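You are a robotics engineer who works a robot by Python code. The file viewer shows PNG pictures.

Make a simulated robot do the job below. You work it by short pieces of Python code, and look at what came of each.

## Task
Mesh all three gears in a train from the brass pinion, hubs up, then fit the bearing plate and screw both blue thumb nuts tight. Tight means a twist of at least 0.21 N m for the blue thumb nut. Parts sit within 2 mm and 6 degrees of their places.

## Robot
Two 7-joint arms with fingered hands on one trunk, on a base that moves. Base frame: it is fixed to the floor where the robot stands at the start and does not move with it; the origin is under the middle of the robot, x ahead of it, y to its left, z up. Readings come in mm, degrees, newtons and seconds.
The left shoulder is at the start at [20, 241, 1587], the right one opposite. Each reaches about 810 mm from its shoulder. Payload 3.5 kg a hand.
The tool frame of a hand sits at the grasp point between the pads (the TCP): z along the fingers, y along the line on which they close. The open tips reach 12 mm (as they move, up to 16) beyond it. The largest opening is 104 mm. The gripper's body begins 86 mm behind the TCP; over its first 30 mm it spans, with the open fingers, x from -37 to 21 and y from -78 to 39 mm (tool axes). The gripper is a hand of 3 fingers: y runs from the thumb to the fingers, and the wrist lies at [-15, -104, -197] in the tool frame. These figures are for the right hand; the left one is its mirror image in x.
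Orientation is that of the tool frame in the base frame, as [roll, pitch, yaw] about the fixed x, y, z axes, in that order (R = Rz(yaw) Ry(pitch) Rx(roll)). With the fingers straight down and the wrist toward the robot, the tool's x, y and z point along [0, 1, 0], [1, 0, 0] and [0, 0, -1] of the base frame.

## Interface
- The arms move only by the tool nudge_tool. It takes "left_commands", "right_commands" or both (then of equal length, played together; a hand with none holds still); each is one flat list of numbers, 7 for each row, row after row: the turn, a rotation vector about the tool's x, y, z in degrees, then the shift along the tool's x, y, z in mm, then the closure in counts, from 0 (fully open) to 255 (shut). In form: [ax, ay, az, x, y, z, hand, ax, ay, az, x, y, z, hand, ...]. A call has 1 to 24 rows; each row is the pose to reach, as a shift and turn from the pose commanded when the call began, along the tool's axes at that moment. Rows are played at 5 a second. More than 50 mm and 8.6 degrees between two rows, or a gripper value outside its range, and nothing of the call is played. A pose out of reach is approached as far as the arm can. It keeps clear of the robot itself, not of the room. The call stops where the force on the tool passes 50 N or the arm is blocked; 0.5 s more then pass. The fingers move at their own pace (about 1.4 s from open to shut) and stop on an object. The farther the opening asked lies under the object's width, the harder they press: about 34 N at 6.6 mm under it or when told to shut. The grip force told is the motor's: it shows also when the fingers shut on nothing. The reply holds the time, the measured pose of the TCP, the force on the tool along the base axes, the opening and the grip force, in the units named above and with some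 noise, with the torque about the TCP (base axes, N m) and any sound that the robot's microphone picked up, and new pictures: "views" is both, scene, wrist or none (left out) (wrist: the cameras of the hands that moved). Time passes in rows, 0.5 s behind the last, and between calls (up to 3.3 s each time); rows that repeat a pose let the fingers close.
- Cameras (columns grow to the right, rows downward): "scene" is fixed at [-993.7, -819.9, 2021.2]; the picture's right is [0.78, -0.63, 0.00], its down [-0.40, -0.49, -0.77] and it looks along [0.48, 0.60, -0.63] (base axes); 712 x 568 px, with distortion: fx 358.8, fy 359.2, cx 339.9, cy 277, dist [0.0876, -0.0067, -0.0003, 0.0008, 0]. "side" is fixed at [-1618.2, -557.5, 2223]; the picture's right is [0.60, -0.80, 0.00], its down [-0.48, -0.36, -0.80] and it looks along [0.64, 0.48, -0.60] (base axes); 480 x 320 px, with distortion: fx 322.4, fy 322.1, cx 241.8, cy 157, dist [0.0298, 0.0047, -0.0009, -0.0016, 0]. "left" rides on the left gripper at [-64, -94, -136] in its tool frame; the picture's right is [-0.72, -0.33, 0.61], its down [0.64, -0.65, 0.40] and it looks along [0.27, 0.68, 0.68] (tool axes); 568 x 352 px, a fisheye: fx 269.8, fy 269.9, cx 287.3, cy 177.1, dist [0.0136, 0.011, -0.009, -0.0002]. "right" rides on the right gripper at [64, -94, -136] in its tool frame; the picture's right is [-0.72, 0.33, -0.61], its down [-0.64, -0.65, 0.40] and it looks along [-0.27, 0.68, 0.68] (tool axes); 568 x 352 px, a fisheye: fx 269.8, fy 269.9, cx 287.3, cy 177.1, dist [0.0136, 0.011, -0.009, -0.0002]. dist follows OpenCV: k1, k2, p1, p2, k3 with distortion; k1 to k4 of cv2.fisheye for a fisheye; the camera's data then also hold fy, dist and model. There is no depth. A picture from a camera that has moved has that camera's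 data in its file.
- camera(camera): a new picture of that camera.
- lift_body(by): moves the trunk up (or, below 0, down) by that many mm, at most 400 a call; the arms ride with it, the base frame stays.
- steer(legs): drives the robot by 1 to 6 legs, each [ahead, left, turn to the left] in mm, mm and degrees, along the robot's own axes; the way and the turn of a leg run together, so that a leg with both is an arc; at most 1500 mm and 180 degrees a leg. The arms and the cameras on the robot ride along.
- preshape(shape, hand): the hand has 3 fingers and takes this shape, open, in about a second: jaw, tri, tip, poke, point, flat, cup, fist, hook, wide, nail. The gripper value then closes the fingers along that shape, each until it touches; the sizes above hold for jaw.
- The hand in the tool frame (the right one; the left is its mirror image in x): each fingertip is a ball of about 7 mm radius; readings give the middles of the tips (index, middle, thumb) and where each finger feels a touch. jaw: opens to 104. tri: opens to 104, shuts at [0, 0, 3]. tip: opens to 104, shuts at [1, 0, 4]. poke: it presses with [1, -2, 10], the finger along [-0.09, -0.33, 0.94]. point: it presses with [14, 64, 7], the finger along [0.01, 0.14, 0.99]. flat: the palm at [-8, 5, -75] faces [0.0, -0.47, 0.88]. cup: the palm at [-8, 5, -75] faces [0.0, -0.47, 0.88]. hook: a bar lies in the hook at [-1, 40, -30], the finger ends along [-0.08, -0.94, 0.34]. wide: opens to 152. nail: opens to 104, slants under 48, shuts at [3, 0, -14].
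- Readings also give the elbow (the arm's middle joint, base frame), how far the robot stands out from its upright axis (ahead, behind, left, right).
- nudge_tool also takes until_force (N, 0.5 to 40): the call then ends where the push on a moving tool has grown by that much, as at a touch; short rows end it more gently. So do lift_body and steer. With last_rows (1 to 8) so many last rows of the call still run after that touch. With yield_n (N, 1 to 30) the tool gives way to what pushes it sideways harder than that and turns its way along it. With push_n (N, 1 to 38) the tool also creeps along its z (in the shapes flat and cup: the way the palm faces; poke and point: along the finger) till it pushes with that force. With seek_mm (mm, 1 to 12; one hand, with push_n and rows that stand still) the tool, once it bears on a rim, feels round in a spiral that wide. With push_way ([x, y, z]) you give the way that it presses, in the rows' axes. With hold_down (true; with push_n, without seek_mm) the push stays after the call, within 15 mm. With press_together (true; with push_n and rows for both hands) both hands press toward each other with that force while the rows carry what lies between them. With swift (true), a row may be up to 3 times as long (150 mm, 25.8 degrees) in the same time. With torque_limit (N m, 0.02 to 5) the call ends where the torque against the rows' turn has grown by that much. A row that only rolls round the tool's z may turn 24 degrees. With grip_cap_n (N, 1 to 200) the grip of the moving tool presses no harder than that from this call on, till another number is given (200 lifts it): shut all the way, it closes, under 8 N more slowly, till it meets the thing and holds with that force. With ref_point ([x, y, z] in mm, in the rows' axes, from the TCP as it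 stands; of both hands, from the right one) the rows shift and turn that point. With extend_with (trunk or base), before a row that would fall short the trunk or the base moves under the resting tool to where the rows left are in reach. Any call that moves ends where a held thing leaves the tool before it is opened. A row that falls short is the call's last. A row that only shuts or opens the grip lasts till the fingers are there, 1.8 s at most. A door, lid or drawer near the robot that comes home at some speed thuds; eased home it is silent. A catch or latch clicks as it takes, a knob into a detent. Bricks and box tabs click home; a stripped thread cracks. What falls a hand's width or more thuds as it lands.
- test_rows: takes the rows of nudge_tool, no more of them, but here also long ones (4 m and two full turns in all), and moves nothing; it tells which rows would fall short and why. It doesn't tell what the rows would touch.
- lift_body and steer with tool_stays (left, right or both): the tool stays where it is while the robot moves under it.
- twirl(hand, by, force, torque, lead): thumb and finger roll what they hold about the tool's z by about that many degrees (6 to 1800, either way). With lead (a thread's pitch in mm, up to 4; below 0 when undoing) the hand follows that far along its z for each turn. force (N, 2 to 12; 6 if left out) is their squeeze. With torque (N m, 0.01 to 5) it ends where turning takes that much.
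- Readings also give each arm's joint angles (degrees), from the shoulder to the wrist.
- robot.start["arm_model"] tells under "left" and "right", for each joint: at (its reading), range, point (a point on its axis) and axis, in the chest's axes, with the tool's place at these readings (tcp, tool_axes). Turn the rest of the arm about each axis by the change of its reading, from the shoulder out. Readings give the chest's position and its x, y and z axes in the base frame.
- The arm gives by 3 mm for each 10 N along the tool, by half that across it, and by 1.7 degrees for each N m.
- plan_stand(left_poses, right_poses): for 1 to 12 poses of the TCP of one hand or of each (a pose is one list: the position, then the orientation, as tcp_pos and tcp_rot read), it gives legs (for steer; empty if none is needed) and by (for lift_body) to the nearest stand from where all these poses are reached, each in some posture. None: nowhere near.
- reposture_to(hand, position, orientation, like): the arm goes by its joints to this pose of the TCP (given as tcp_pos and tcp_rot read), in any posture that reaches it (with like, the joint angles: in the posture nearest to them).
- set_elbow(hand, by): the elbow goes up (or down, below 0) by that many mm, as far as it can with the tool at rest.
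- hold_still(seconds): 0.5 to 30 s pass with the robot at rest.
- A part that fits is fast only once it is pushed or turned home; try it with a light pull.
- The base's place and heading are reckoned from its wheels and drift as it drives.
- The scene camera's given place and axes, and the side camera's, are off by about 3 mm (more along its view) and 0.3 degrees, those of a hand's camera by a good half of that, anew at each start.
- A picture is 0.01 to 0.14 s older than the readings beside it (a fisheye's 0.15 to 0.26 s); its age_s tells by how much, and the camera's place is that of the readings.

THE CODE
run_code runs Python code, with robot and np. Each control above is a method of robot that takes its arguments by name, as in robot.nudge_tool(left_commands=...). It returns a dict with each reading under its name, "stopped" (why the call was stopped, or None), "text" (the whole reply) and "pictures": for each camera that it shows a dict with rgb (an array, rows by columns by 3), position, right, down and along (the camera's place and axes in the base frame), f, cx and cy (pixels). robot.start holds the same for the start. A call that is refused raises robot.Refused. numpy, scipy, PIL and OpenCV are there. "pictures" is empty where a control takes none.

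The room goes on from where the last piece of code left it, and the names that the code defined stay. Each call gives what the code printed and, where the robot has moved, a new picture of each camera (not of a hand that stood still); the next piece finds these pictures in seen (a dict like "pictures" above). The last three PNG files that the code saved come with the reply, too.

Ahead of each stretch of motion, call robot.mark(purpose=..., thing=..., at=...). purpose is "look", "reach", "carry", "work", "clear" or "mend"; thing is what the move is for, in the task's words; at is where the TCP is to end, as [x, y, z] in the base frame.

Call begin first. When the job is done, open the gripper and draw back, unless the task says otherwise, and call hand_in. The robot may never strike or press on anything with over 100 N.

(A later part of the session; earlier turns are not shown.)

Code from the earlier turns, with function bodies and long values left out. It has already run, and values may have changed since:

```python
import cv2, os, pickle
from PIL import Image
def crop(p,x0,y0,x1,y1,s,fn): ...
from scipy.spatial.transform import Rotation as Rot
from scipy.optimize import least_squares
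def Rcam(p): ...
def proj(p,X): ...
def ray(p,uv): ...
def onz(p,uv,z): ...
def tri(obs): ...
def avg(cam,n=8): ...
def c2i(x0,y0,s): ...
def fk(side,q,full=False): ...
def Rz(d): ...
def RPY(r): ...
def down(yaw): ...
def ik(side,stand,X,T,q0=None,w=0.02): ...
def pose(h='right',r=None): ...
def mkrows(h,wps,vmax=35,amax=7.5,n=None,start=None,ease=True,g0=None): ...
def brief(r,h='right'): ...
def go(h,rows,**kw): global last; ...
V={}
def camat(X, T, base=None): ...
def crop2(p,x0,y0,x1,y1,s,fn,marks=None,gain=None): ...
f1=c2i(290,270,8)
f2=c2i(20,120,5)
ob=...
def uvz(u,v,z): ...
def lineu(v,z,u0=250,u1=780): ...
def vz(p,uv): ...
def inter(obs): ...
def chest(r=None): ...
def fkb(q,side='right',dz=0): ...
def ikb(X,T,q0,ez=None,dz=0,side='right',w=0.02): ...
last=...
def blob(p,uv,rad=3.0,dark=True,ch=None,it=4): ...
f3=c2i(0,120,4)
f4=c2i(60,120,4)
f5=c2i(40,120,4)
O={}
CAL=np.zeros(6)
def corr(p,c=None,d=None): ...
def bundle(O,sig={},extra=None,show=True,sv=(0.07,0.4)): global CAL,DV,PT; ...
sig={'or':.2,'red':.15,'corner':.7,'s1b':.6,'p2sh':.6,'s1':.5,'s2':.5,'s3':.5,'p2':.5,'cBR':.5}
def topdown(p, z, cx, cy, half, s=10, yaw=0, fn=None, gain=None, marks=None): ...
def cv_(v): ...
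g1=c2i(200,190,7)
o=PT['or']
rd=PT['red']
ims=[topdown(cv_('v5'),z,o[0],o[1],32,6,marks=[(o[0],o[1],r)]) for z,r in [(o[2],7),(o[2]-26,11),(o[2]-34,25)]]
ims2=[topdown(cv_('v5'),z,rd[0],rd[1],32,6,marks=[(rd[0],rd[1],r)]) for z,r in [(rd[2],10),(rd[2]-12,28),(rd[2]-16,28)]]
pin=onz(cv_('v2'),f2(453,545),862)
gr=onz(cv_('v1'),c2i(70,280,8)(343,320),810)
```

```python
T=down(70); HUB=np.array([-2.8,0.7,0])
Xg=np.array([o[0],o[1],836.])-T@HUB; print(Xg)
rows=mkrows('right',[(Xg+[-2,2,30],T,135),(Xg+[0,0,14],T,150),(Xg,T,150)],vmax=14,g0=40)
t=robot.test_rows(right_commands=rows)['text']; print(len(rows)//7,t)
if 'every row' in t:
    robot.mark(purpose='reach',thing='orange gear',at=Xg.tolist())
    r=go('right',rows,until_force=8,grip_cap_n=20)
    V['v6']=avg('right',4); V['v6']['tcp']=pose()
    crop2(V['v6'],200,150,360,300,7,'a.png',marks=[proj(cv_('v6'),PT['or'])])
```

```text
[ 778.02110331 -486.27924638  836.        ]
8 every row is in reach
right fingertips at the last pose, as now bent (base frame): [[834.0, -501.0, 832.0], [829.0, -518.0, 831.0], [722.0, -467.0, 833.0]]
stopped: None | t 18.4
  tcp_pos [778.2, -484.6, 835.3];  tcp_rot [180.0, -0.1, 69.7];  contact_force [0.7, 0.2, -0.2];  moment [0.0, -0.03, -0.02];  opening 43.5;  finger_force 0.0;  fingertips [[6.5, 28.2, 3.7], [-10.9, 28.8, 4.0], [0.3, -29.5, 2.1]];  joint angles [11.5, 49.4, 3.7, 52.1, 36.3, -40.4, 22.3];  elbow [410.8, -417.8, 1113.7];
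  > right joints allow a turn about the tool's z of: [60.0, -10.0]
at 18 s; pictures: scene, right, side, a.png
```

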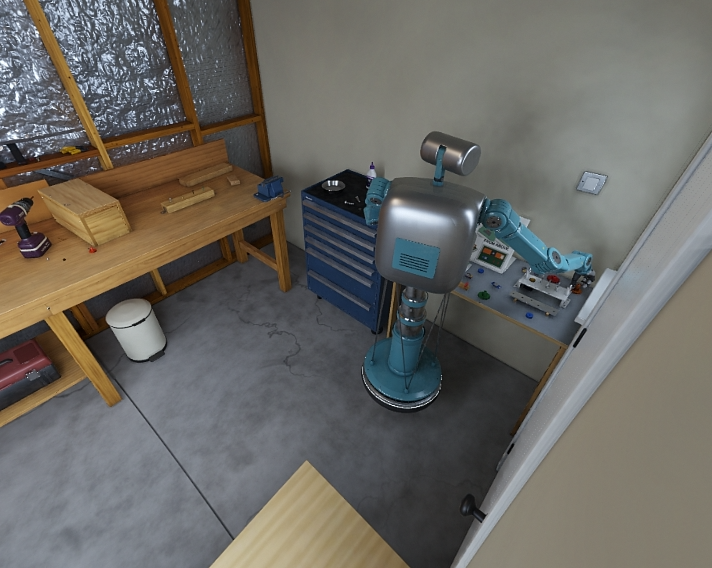

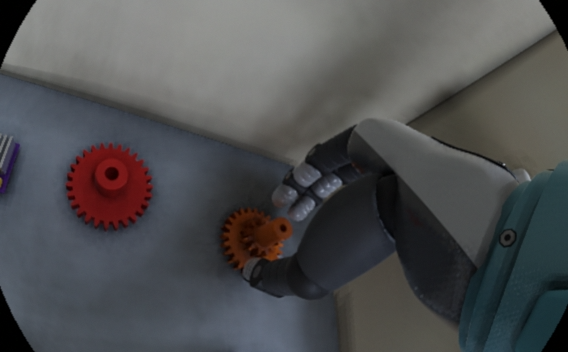

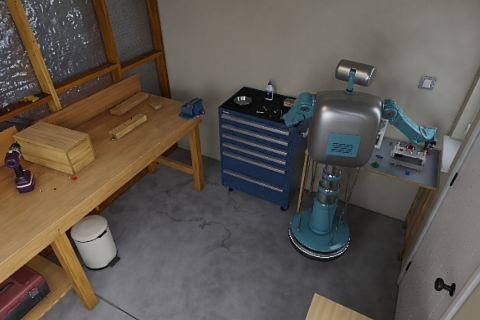

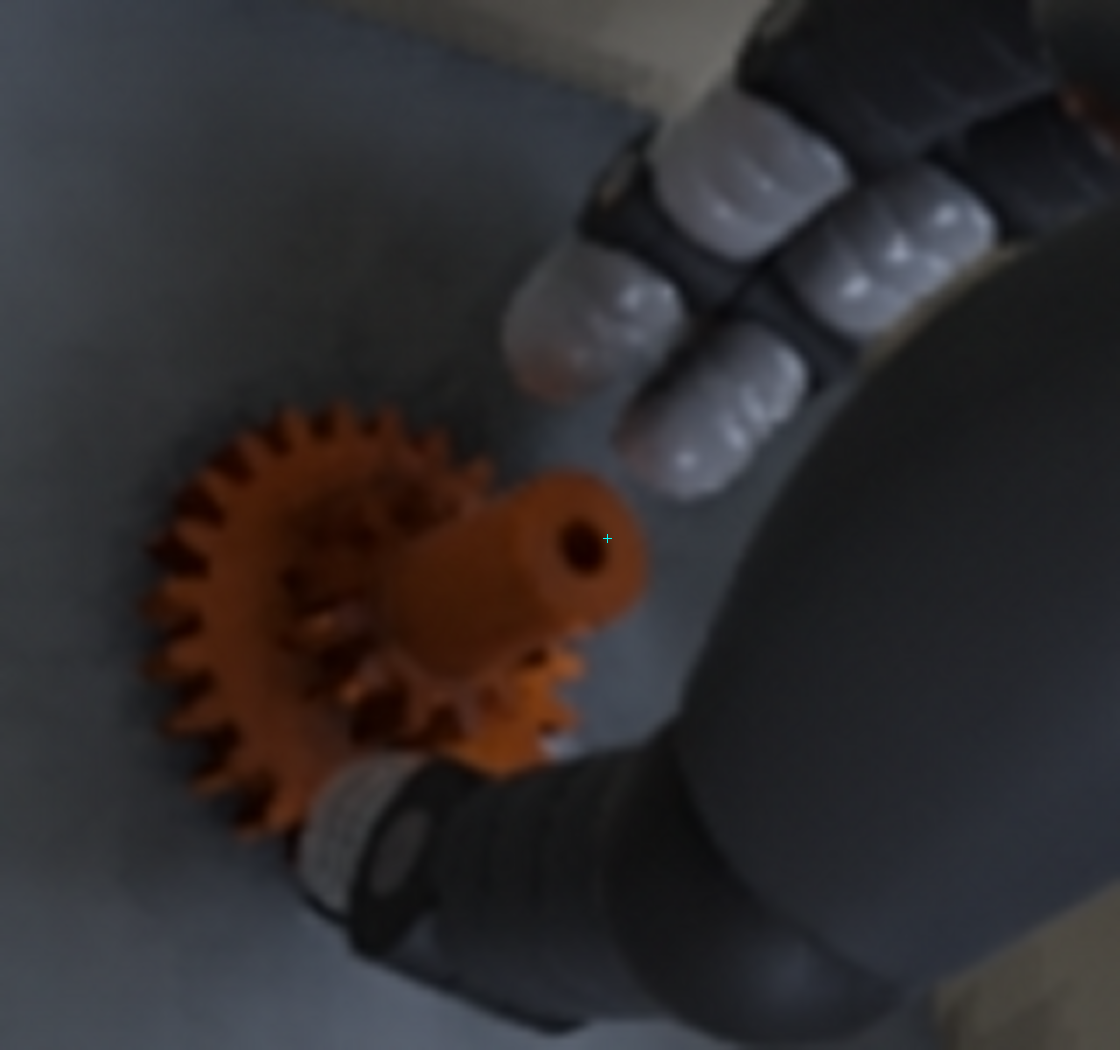

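```python
for v in V:
    X,T=V[v]['tcp']; M=Rcam(V[v])@T
    if v=='v1': M1=M
    print(v,np.round(T.T@(V[v]['position']-X),1),np.round(np.degrees(Rot.from_matrix(M@M1.T).as_rotvec()),2))
f6=c2i(200,150,7)
O['or']['v6']=blob(V['v6'],f6(582,546),5.5,ch=0); O['red']['v6']=blob(V['v6'],(112,173.5),8.5,ch=0)
print(O['or']['v6'],O['red']['v6'])
bundle(O,sig=sig,sv=(0.08,0.5))
print({v:np.round(d,2).tolist() for v,d in DV.items()})
X,T=pose(); print('hub in tool',T.T@(PT['or']-X-DV['v6'][3:]))
print(fkb(np.array(last['right_joint angles']))[0],X)
# fingertips check
ft=np.array(last['right_fingertips']); 
def ball(p,C,r):
    d=C-p['position'];d/=np.linalg.norm(d);a=np.cross(d,[0,0,1.]);a/=np.linalg.norm(a);b=np.cross(d,a);t=np.linspace(0,2*np.pi,40)
    return proj(p,C+r*(np.outer(np.cos(t),a)+np.outer(np.sin(t),b)))
crop2(V['v6'],200,150,360,300,7,'a.png',marks=[ball(corr(V['v6']),X+T@f,7) for f in ft]+[proj(cv_('v6'),PT['or'])])
```

```text
v1 [  62.7  -94.8 -134.6] [0. 0. 0.]
v2 [  62.3  -93.2 -137. ] [-0.08  0.08  0.01]
v3 [  62.2  -94.6 -136.1] [-0.08  0.02  0.01]
v4 [  63.4  -93.4 -136.2] [-0.13  0.04  0.  ]
v5 [  62.3  -93.  -136.2] [-0.02  0.08  0.09]
v6 [  61.5  -92.4 -135.2] [0.   0.02 0.06]
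(np.float64(282.68), np.float64(227.84)) (np.float64(111.73), np.float64(173.37))
cal [ 0.03 -0.    0.3   0.41 -0.08  0.42] sd [0.13 0.14 0.18 1.36 1.39 1.38] cost 15.8
or [ 779.9 -489.5  840.4] [1.5 1.4 2.1] [[-0.0, 0.1], [0.1, -0.0], [0.0, -0.0], [-0.0, 0.0], [-0.3, 0.1], [0.1, -0.1]]
red [ 781.8 -380.7  820.7] [1.6 1.4 2.2] [[-0.1, 0.0], [0.0, 0.0], [0.0, -0.0], [0.1, -0.1], [-0.1, 0.0]]
cBR [ 696.  -492.5  850.6] [1.3 1.4 2.3] [[0.4, 0.0], [-0.2, -0.2], [0.1, -0.0], [-0.2, 0.2]]
cBL [ 663.7 -289.6  850.2] [1.5 1.5 2.3] [[-0.1, -0.1], [0.1, 0.0]]
s1 [ 638.9 -373.   898.3] [1.7 1.3 2.3] [[0.0, -0.1], [0.0, 0.1]]
s2 [ 630.9 -410.6  897.6] [1.6 1.3 2.3] [[0.0, -0.0], [0.0, 0.0]]
s3 [ 645.  -446.7  897.9] [1.7 1.5 2.5] [[-0.0, -0.3], [0.1, 0.1]]
p2 [ 651.4 -488.8  910.8] [1.8 1.8 2.6] [[-0.0, -0.1], [0.0, 0.0]]
s1b [ 639.1 -373.   850.8] [1.8 1.4 2.7] [[-0.0, 0.2], [-0.0, -0.1]]
p2sh [ 650.1 -487.2  896.8] [1.9 1.9 3. ] [[0.1, 0.4], [-0.1, -0.2]]
corner [ 875.  -562.8  798.6] [3.1 2.9 4.5] [[-0.1, -0.2], [0.1, 0.0], [-0.0, 0.0]]
h1 [ 508.3 -325.1  819.9] [1.4 1.2 2.1] [[0.0, -0.1], [0.0, 0.1]]
drv [ 721.3 -258.5  811.7] [1.8 1.6 2.3] [[0.2, 0.0], [-0.3, 0.1], [0.1, -0.1]]
{'v1': [-0.01, -0.02, -0.03, 0.17, 0.1, -0.02], 'v2': [0.05, 0.09, 0.1, -0.98, 0.07, -0.04], 'v3': [-0.01, -0.05, 0.02, 0.13, -0.36, -0.12], 'v4': [0.01, -0.05, 0.01, 0.03, -0.38, 0.03], 'v5': [0.0, 0.06, -0.08, 0.28, 0.45, -0.95], 'v6': [-0.04, -0.02, 0.02, 0.1, 0.11, 1.5]}
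hub in tool [-4.15272887  3.22500221 -3.66087234]
[ 778.2644466  -486.29875398  834.0657697 ] [ 778.2 -484.6  835.3]
at 18 s; pictures: a.png
```

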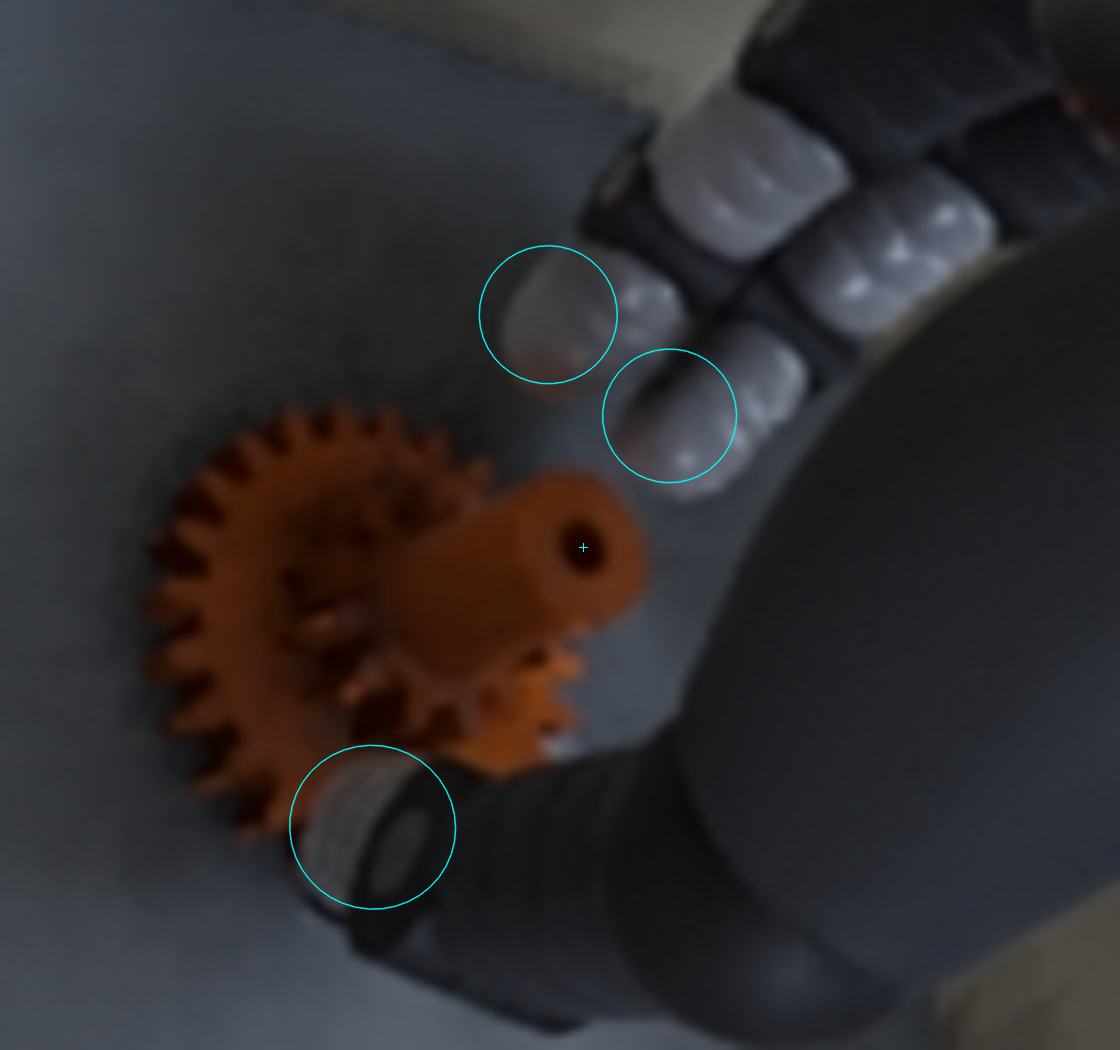

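```python
MC=np.mean([V[v]['tcp'][1].T@(V[v]['position']-V[v]['tcp'][0]) for v in V],0)
MR=Rot.from_matrix([Rcam(V[v])@V[v]['tcp'][1] for v in V]).mean().as_matrix()
print(MC)
def tcp_cam(p):
    T=MR.T@Rcam(p); T=T.T; return p['position']-T@MC,T
for v in V:
    X,T=tcp_cam(V[v]); print(v,np.round(X,1),np.round(Rot.from_matrix(T).as_euler('xyz',degrees=True),2),V[v]['tcp'][0])
CAL=np.zeros(10)
def corr(p,c=None,d=None):
    c=CAL if c is None else c
    q=dict(p); M=Rcam(p)
    q['position']=p['position']+M.T@c[3:6]
    M=Rot.from_rotvec(np.radians(c[:3])).as_matrix()@M
    if d is not None:
        M=Rot.from_rotvec(np.radians(d[:3])).as_matrix()@M; q['position']=q['position']+d[3:]
    q['right'],q['down'],q['along']=M
    q['f']=p['f']+c[6];q['fy']=p['fy']+c[6];q['cx']=p['cx']+c[7];q['cy']=p['cy']+c[8]; q['dist']=p['dist']+np.array([c[9],0,0,0])
    return q
PRI=np.array([.2,.2,.2,1.5,1.5,1.5,1.0,1.0,1.0,.004])
def bundle(O,sig={},extra=None,show=True,sv=(0.05,0.4),only=None):
    global CAL,PT,DV
    names=[k for k in O if len(O[k])>=2]; views=sorted({v for k in names for v in O[k]})
    X0=np.array([tri([(V[v],uv) for v,uv in O[k].items()])[0] for k in names]); n=10; nv=6*len(views)
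    def unp(x): return x[:n],dict(zip(views,x[n:n+nv].reshape(-1,6))),dict(zip(names,x[n+nv:].reshape(-1,3)))
    KS={v:[k for k in names if v in O[k]] for v in views}
    def f(x):
        c,d,X=unp(x); res=[c/PRI]
        for v in views:
            p=corr(V[v],c,d[v]); ks=KS[v]
            e=proj(p,[X[k] for k in ks])-np.array([O[k][v] for k in ks])
            res+=[(e/np.array([sig.get(k,0.35) for k in ks])[:,None]).ravel(),d[v][:3]/sv[0],d[v][3:]/sv[1]]
        if extra: res.append(extra(X,c))
        return np.concatenate(res)
    r=least_squares(f,np.r_[np.zeros(n+nv),X0.ravel()],loss='soft_l1',f_scale=2,x_scale='jac')
    CAL,DV,PT=unp(r.x); cov=np.linalg.inv(r.jac.T@r.jac); sd_=np.sqrt(np.diag(cov))
    if show:
        print('cal',np.round(CAL,3),'sd',np.round(sd_[:n],2),'cost',round(r.cost,1))
        print({v:np.round(d[3:],1).tolist() for v,d in DV.items()})
        for i,k in enumerate(names):
            if only and k not in only: continue
            e=[np.round(proj(corr(V[v],CAL,DV[v]),PT[k])[0]-O[k][v],1).tolist() for v in O[k]]
            print(k,np.round(PT[k],1),np.round(sd_[n+nv+3*i:][:3],1),e)
FT=[('v6',ft[0],f6(568,333)),('v6',ft[1],f6(683,430)),('v6',ft[2],f6(380,836))]
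def ex(X,c):
    out=[]
    for v,f_,uv in FT:
        Xt,Tt=tcp_cam(V[v]); out+=list((proj(corr(V[v],c),Xt+Tt@f_)[0]-uv)/1.0)
    return np.array(out)
bundle(O,sig=sig,extra=ex)
def intool(v,Xw):
    X,T=tcp_cam(V[v]); return T.T@(np.array(Xw)-X-(DV[v][3:] if v in DV else 0))
print('hub in tool',intool('v6',PT['or']))
```

```text
[  62.40128802  -93.57059875 -135.87964203]
v1 [ 510.6 -228.1 1012. ] [-1.8000e+02  3.0000e-02  1.1543e+02] [ 511.9 -227.7 1013.3]
v2 [ 634.5 -439.3  998.8] [180.    -0.25  77.92] [ 634.1 -439.3  997.7]
v3 [ 756.9 -459.  1008.3] [ 1.7976e+02 -1.1000e-01  7.0200e+01] [ 757.9 -459.2 1008. ]
v4 [ 757.6 -459.   998.3] [ 1.7973e+02 -1.4000e-01  7.0230e+01] [ 756.8 -459.9  997.9]
v5 [ 757.9 -459.6  891.6] [1.7997e+02 2.0000e-02 7.0240e+01] [ 757.5 -459.4  891.4]
v6 [ 778.8 -486.   834.6] [-1.7996e+02 -5.0000e-02  6.9680e+01] [ 778.2 -484.6  835.3]
cal [-3.900e-02  1.700e-02  4.830e-01 -6.800e-02 -1.658e+00  2.820e-01
  4.310e-01  1.180e-01 -7.980e-01  1.000e-03] sd [0.15 0.15 0.16 0.56 0.56 1.25 0.68 0.75 0.77 0.  ] cost 22.8
{'v1': [0.1, 0.0, 0.0], 'v2': [-0.9, 0.0, -0.1], 'v3': [0.2, -0.2, -0.0], 'v4': [0.1, -0.3, 0.0], 'v5': [0.1, 0.5, -1.0], 'v6': [-0.0, 0.0, 1.2]}
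or [ 780.8 -488.8  840.3] [0.8 0.9 1.6] [[0.0, 0.1], [0.1, -0.0], [0.0, -0.0], [-0.0, 0.0], [-0.5, 0.1], [0.2, -0.1]]
red [ 782.3 -380.1  820.6] [0.9 0.8 1.6] [[-0.1, 0.0], [0.0, 0.0], [0.0, -0.0], [0.1, -0.1], [-0.1, 0.0]]
cBR [ 696.9 -491.9  851. ] [0.7 1.  1.9] [[0.5, -0.0], [-0.2, -0.2], [0.1, -0.0], [-0.2, 0.2]]
cBL [ 664.3 -289.3  850.1] [1.1 0.9 2. ] [[-0.0, -0.0], [0.0, 0.0]]
s1 [ 640.  -372.4  897.8] [1.2 0.8 1.9] [[0.0, -0.1], [0.0, 0.1]]
s2 [ 632.  -410.   897.3] [1.1 0.9 2. ] [[0.0, -0.0], [0.0, 0.0]]
s3 [ 646.1 -446.1  897.6] [1.2 1.2 2.2] [[-0.0, -0.3], [0.1, 0.1]]
p2 [ 652.6 -488.3  910.6] [1.4 1.5 2.3] [[-0.0, -0.1], [0.0, 0.0]]
s1b [ 640.1 -372.5  850.2] [1.3 0.9 2.4] [[-0.0, 0.2], [-0.0, -0.1]]
p2sh [ 651.3 -486.7  896.6] [1.5 1.7 2.7] [[0.1, 0.4], [-0.1, -0.2]]
corner [ 875.5 -561.6  798.8] [2.7 2.7 4.2] [[-0.1, -0.2], [0.1, 0.0], [-0.0, 0.0]]
h1 [ 509.1 -325.   818.7] [1.  0.8 1.9] [[0.0, -0.1], [0.0, 0.1]]
drv [ 722.  -258.   810.9] [1.3 1.  2. ] [[0.2, 0.2], [-0.4, 0.2], [0.1, -0.2]]
hub in tool [-1.96084291  2.77556902 -4.5186569 ]
at 18 s; pictures: none, as the robot has not moved
```

```python
for i in range(3):
    r=robot.camera(camera='right'); p=r['pictures']['right']
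    print(r['text'],p['age_s'],p['position'],blob(p,O['or']['v6'],5.5,ch=0),blob(p,O['red']['v6'],8.5,ch=0))
print(V['v6']['position'],V['v6']['age_s'],O['or']['v6'],O['red']['v6'])
p=seen['right'];print(p['age_s'],p['position'],blob(p,O['or']['v6'],5.5,ch=0),blob(p,O['red']['v6'],8.5,ch=0))
print(r.keys())
```

```text
taken 0.191 [ 712.8 -395.1  970.6] (np.float64(282.69), np.float64(227.84)) (np.float64(111.73), np.float64(173.38))
taken 0.191 [ 712.8 -395.1  970.6] (np.float64(282.68), np.float64(227.82)) (np.float64(111.73), np.float64(173.37))
taken 0.191 [ 712.8 -395.1  970.6] (np.float64(282.69), np.float64(227.86)) (np.float64(111.73), np.float64(173.38))
[ 712.8 -395.1  970.6] 0.191 (np.float64(282.68), np.float64(227.84)) (np.float64(111.73), np.float64(173.37))
0.191 [ 712.8 -395.1  970.6] (np.float64(282.69), np.float64(227.86)) (np.float64(111.74), np.float64(173.38))
dict_keys(['stopped', 'text', 'taken', 'pictures'])
at 18 s; pictures: none, as the robot has not moved
```

```python
robot.mark(purpose='reach',thing='orange gear',at=[780.5,-486.5,833])
r=go('right',[0,0,0,0,1.8,1.5,175, 0,0,0,0,1.8,1.5,255],grip_cap_n=20)
print(r['text'])
def snap(name,n=4):
    V[name]=avg('right',n); V[name]['tcp']=pose(); X,T=tcp_cam(V[name]); print(name,'tcp by camera',np.round(X,1),np.round(Rot.from_matrix(T).as_euler('xyz',degrees=True),2))
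snap('v7')
crop2(V['v7'],200,150,360,300,7,'a.png',marks=[proj(cv_('v7'),PT['or'])])
```

```text
stopped: None | t 20.4
  tcp_pos [779.8, -485.9, 833.2];  tcp_rot [180.0, 0.0, 69.7];  contact_force [0.1, 0.0, 0.1];  moment [-0.01, 0.02, -0.02];  opening 5.6;  finger_force 14.5;  fingertips [[6.0, 10.3, 4.3], [-10.2, 5.0, 4.3], [-0.5, -12.5, 3.4]];  joint angles [12.3, 49.3, 3.4, 51.0, 36.5, -39.9, 21.6];  elbow [417.5, -416.0, 1121.6];
  > right_touch: [[3.0, 6.6, 4.4], [-7.4, 1.9, 3.6], [-1.9, -7.2, 2.8]]
  > right joints allow a turn about the tool's z of: [60.0, -10.0]
time_s: 20.4
left_tcp_pos: [459.8, 109.5, 976.0]
left_tcp_rot: [180.0, 0.0, 61.9]
left_contact_force: [0.3, -0.1, 0.0]
left_moment: [0.01, 0.01, 0.01]
left_opening: 103.6
left_finger_force: 0.2
left_shape: jaw
left_fingertips: [[-4.9, 57.6, 3.6], [11.0, 58.6, 4.4], [0.3, -58.7, 2.3]]
left_joint angles: [38.4, 20.4, -58.7, 118.6, 32.8, -79.3, 17.9]
left_elbow: [183.5, 351.6, 1077.1]
right_tcp_pos: [779.8, -485.9, 833.2]
right_tcp_rot: [180.0, 0.0, 69.7]
right_contact_force: [0.1, 0.0, 0.1]
right_moment: [-0.01, 0.02, -0.02]
right_opening: 5.6
right_finger_force: 14.5
right_shape: jaw
right_fingertips: [[6.0, 10.3, 4.3], [-10.2, 5.0, 4.3], [-0.5, -12.5, 3.4]]
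right_touch: [[3.0, 6.6, 4.4], [-7.4, 1.9, 3.6], [-1.9, -7.2, 2.8]]
right_joint angles: [12.3, 49.3, 3.4, 51.0, 36.5, -39.9, 21.6]
right_elbow: [417.5, -416.0, 1121.6]
right joints allow a turn about the tool's z of: [60.0, -10.0]
trunk travel left (down, up): [-403.0, 351.0]
robot x, y, heading: [123.9, -34.4, 25.5]
stands out: [440.0, 240.0, 390.0, 739.0]
chest position: [142.4, -24.4, 1308.1]
chest axes: [[0.9012, 0.4293, -0.0601], [-0.4301, 0.9028, 0.0], [0.0543, 0.0258, 0.9982]]
v7 tcp by camera [ 779.9 -487.2  832.3] [1.7981e+02 3.0000e-02 6.9740e+01]
at 20 s; pictures: scene, right, side, a.png
```

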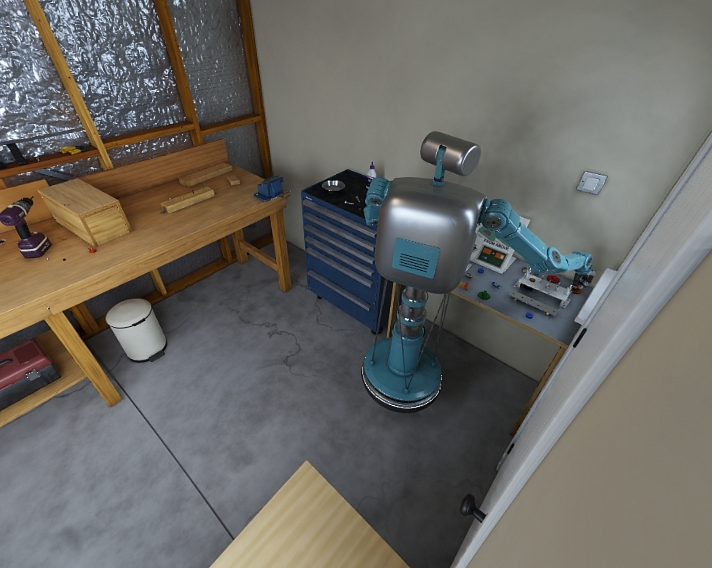

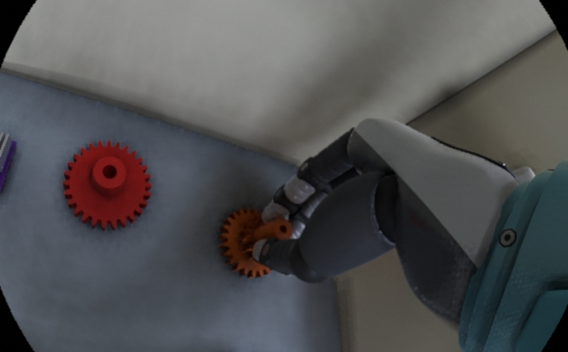

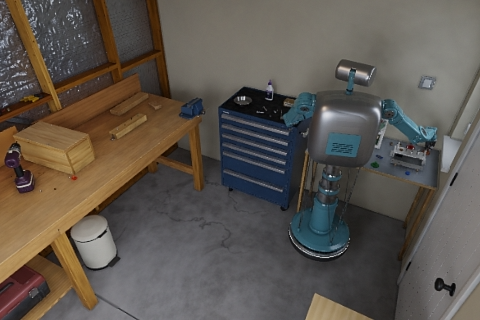

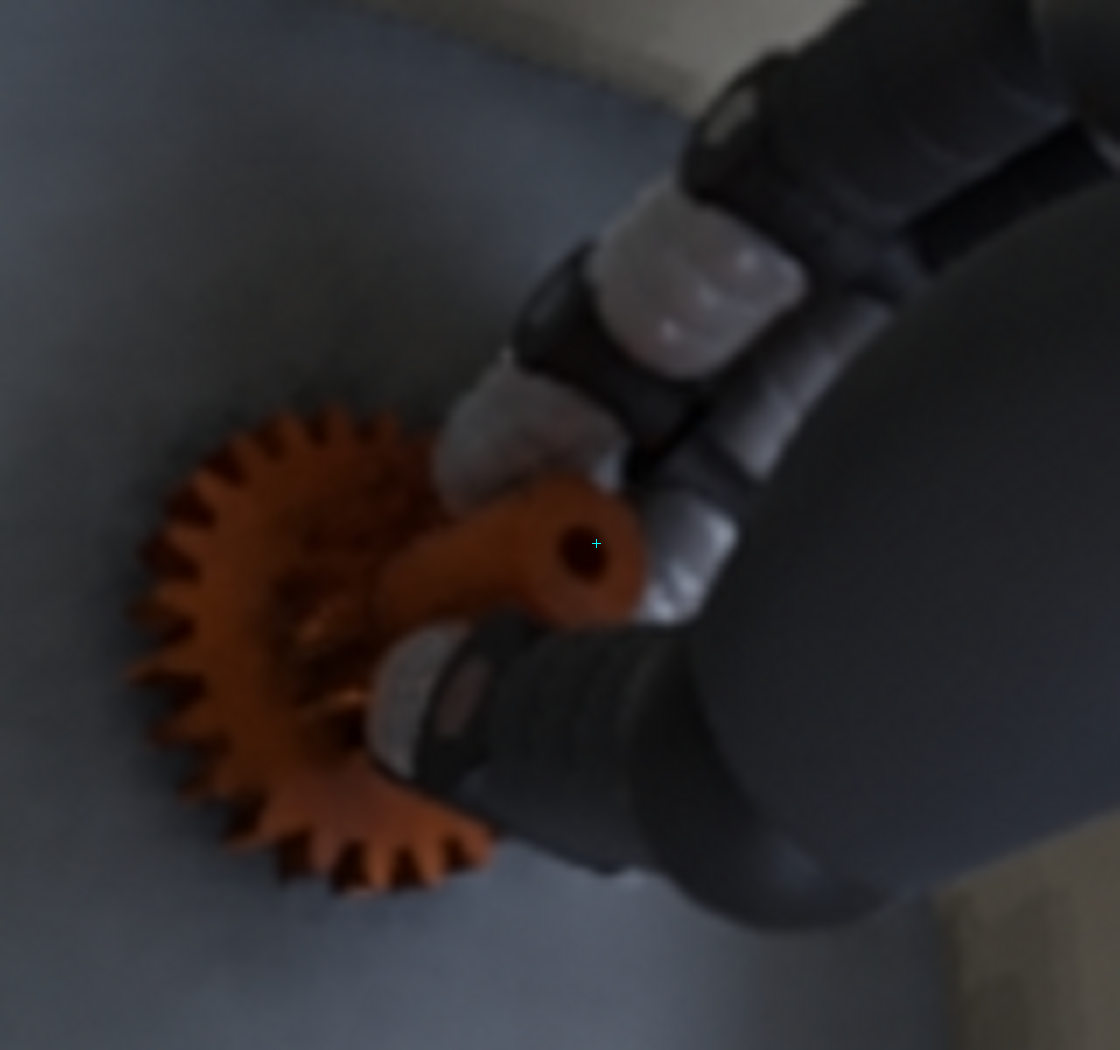

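```python
def circ(P2):
    P2=np.array(P2,float)[:,:2]; A=np.c_[2*P2,np.ones(len(P2))]; s=np.linalg.lstsq(A,(P2**2).sum(1),rcond=None)[0]; return s[:2],np.sqrt(s[2]+s[0]**2+s[1]**2)
print(circ(last['right_touch']),circ(last['right_fingertips']))
X,T=tcp_cam(V['v7'])
rows=mkrows('right',[(X+[0,0,14],T,255),([755,-455,905],down(74),255),([690,-405,962],down(84),255)],vmax=28,start=(X,T))
rows+=rows[-7:]
t=robot.test_rows(right_commands=rows)['text']; print(len(rows)//7,t)
if 'every row' in t:
    robot.mark(purpose='carry',thing='orange gear',at=[690,-405,962])
    r=go('right',rows); snap('v8')
    crop2(V['v8'],60,150,340,352,5,'a.png',marks=[proj(cv_('v8'),PT[k]) for k in ['s1','s2','s3','s1b','p2']])
```

```text
(array([-0.27635073, -0.00658561]), np.float64(7.374377773168003)) (array([ 0.55822908, -0.47515303]), np.float64(12.07132111750505))
10 every row is in reach
right fingertips at the last pose, as now bent (base frame): [[700.0, -401.0, 959.0], [694.0, -417.0, 959.0], [678.0, -404.0, 960.0]]
stopped: None | t 22.7
  tcp_pos [690.0, -405.2, 963.2];  tcp_rot [-179.8, -0.2, 84.2];  contact_force [0.3, 0.0, 0.2];  moment [0.0, 0.01, -0.01];  opening 3.7;  finger_force 19.5;  fingertips [[6.0, 10.3, 4.3], [-10.2, 5.0, 4.3], [-0.2, -10.3, 1.9]];  joint angles [-27.4, 54.1, 31.9, 106.2, 41.9, -61.8, 31.1];  elbow [318.4, -490.1, 1153.0];
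  > right_touch: [[4.2, 6.6, 3.8], [-6.5, 2.1, 4.6], [-0.8, -6.7, 3.2]]
  > right joints allow a turn about the tool's z of: [80.0, -140.0]
v8 tcp by camera [ 688.9 -405.6  962.8] [-179.75   -0.18   84.13]
at 23 s; pictures: scene, right, side, a.png
```

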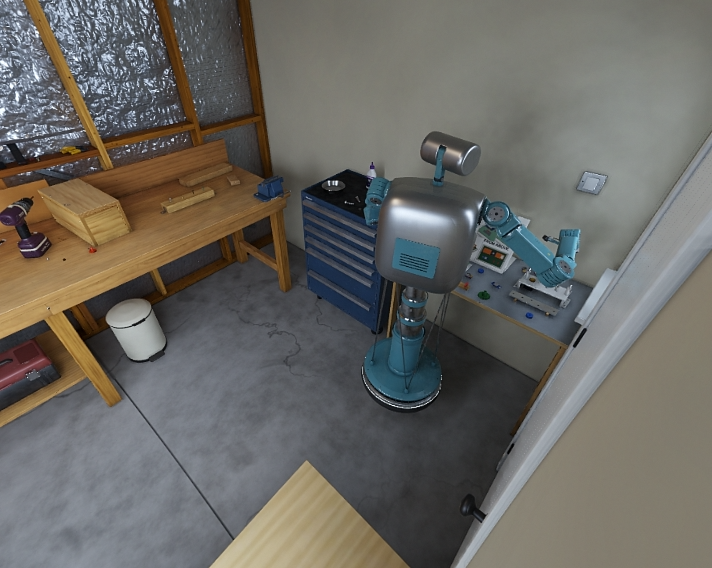

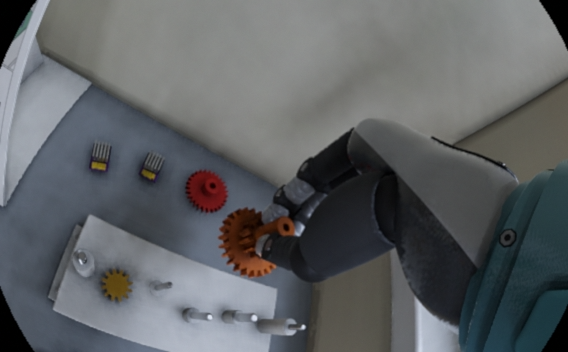

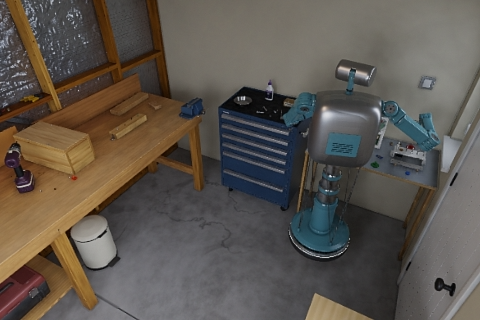

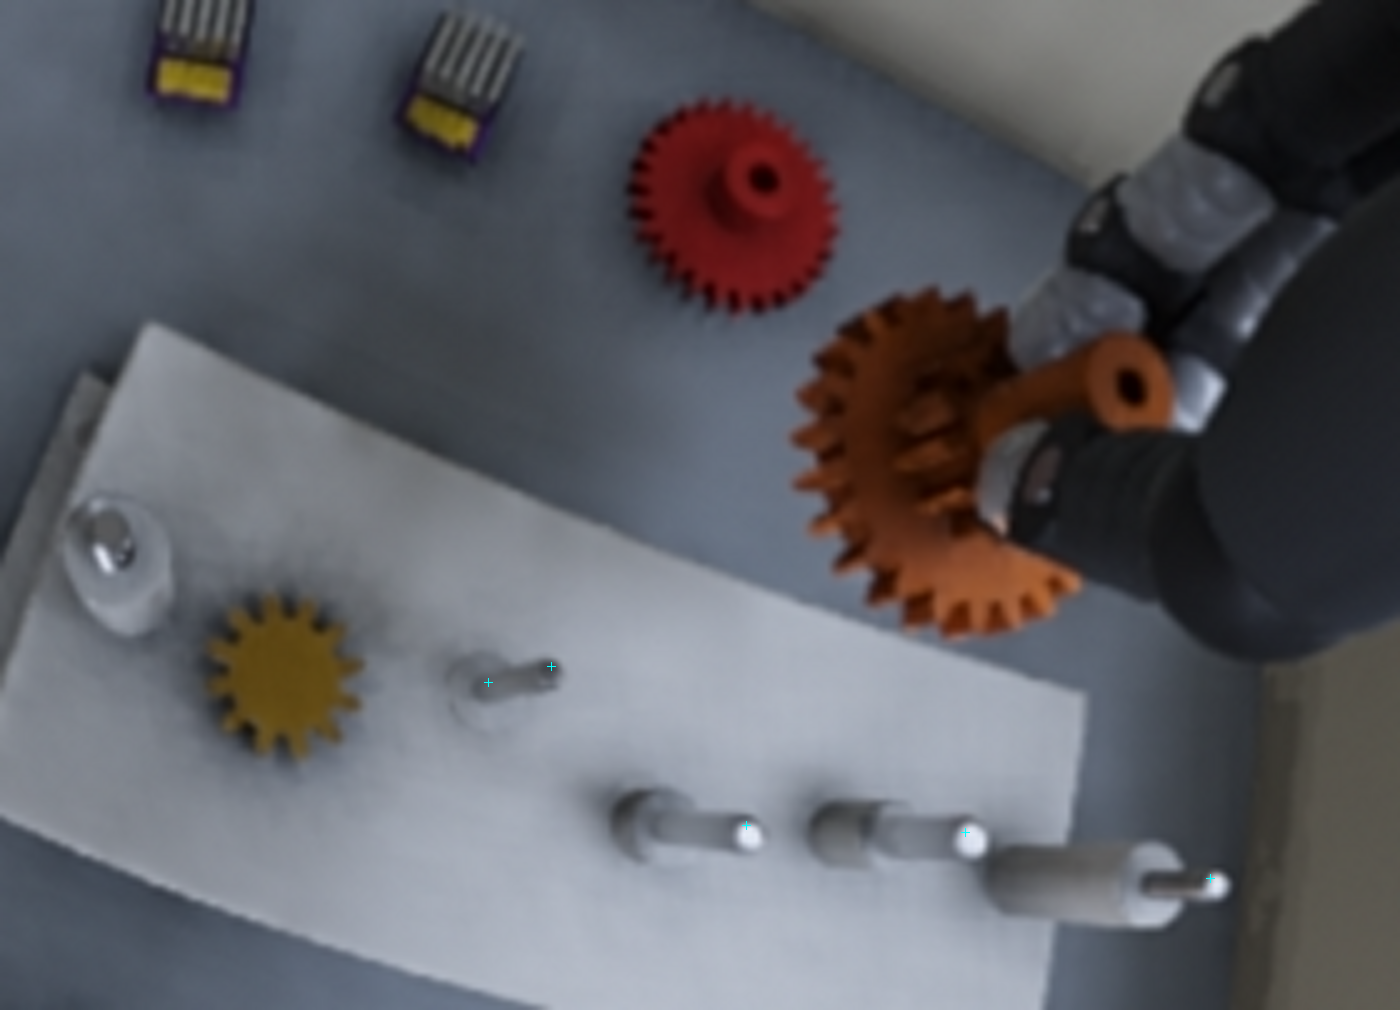

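```python
f8=c2i(60,150,5)
def gearpoly(N,Ro,ph):
    m=2*Ro/(N+2); Rp=m*N/2; Rr=Rp-1.25*m; p=2*np.pi/N
    prof=[(Rr,-.31),(Rp,-.225),(Ro,-.085),(Ro,.085),(Rp,.225),(Rr,.31)]
    return np.array([[r*np.cos(ph+p*(i+a)),r*np.sin(ph+p*(i+a))] for i in range(N) for r,a in prof])
def circle(r,n=36): t=np.linspace(0,2*np.pi,n,endpoint=False); return np.c_[r*np.cos(t),r*np.sin(t)]
def render(p,box,parts,Xo,Ro_,ss=6):
    # parts: (poly2d, ztop, zbot) in object frame (z up); returns soft silhouette
    x0,y0,x1,y1=box; im=np.zeros(((y1-y0)*ss,(x1-x0)*ss),np.uint8)
    for poly,zt,zb in parts:
        Q=[((proj(p,np.c_[poly,np.full(len(poly),z)]@Ro_.T+Xo)-[x0,y0]+.5)*ss-.5) for z in (zt,zb)]
        Qi=[np.round(q*16).astype(np.int32) for q in Q]
        for q in Qi: cv2.fillPoly(im,[q],255,cv2.LINE_8,4)
        n=len(poly)
        for i in range(n):
            j=(i+1)%n; cv2.fillConvexPoly(im,np.array([Qi[0][i],Qi[0][j],Qi[1][j],Qi[1][i]]),255,cv2.LINE_8,4)
    return cv2.GaussianBlur(cv2.resize(im.astype(np.float32)/255,(x1-x0,y1-y0),interpolation=cv2.INTER_AREA),(0,0),0.9)
def chroma(p,box,kind):
    x0,y0,x1,y1=box; a=p['rgb'][y0:y1,x0:x1].astype(np.float32)
    return {'r':a[...,0]-a[...,2],'g':a[...,1]-(a[...,0]+a[...,2])/2}[kind]/(a.sum(2)/3+10)
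box=(212,198,302,286)
ims=[]
for v in ['v6','v7','v8']:
    ch=chroma(V[v],box,'r'); ims.append(cv2.resize(np.clip(ch*130+40,0,255).astype(np.uint8),None,fx=5,fy=5,interpolation=cv2.INTER_CUBIC))
Image.fromarray(np.hstack(ims)).save('b.png')
crop2(V['v8'],*box,13,'a.png',gain=(0,190))
crop2(V['v8'],65,240,200,325,10,'c.png',gain=(50,200))
```

```text
at 23 s; pictures: b.png, a.png, c.png
```

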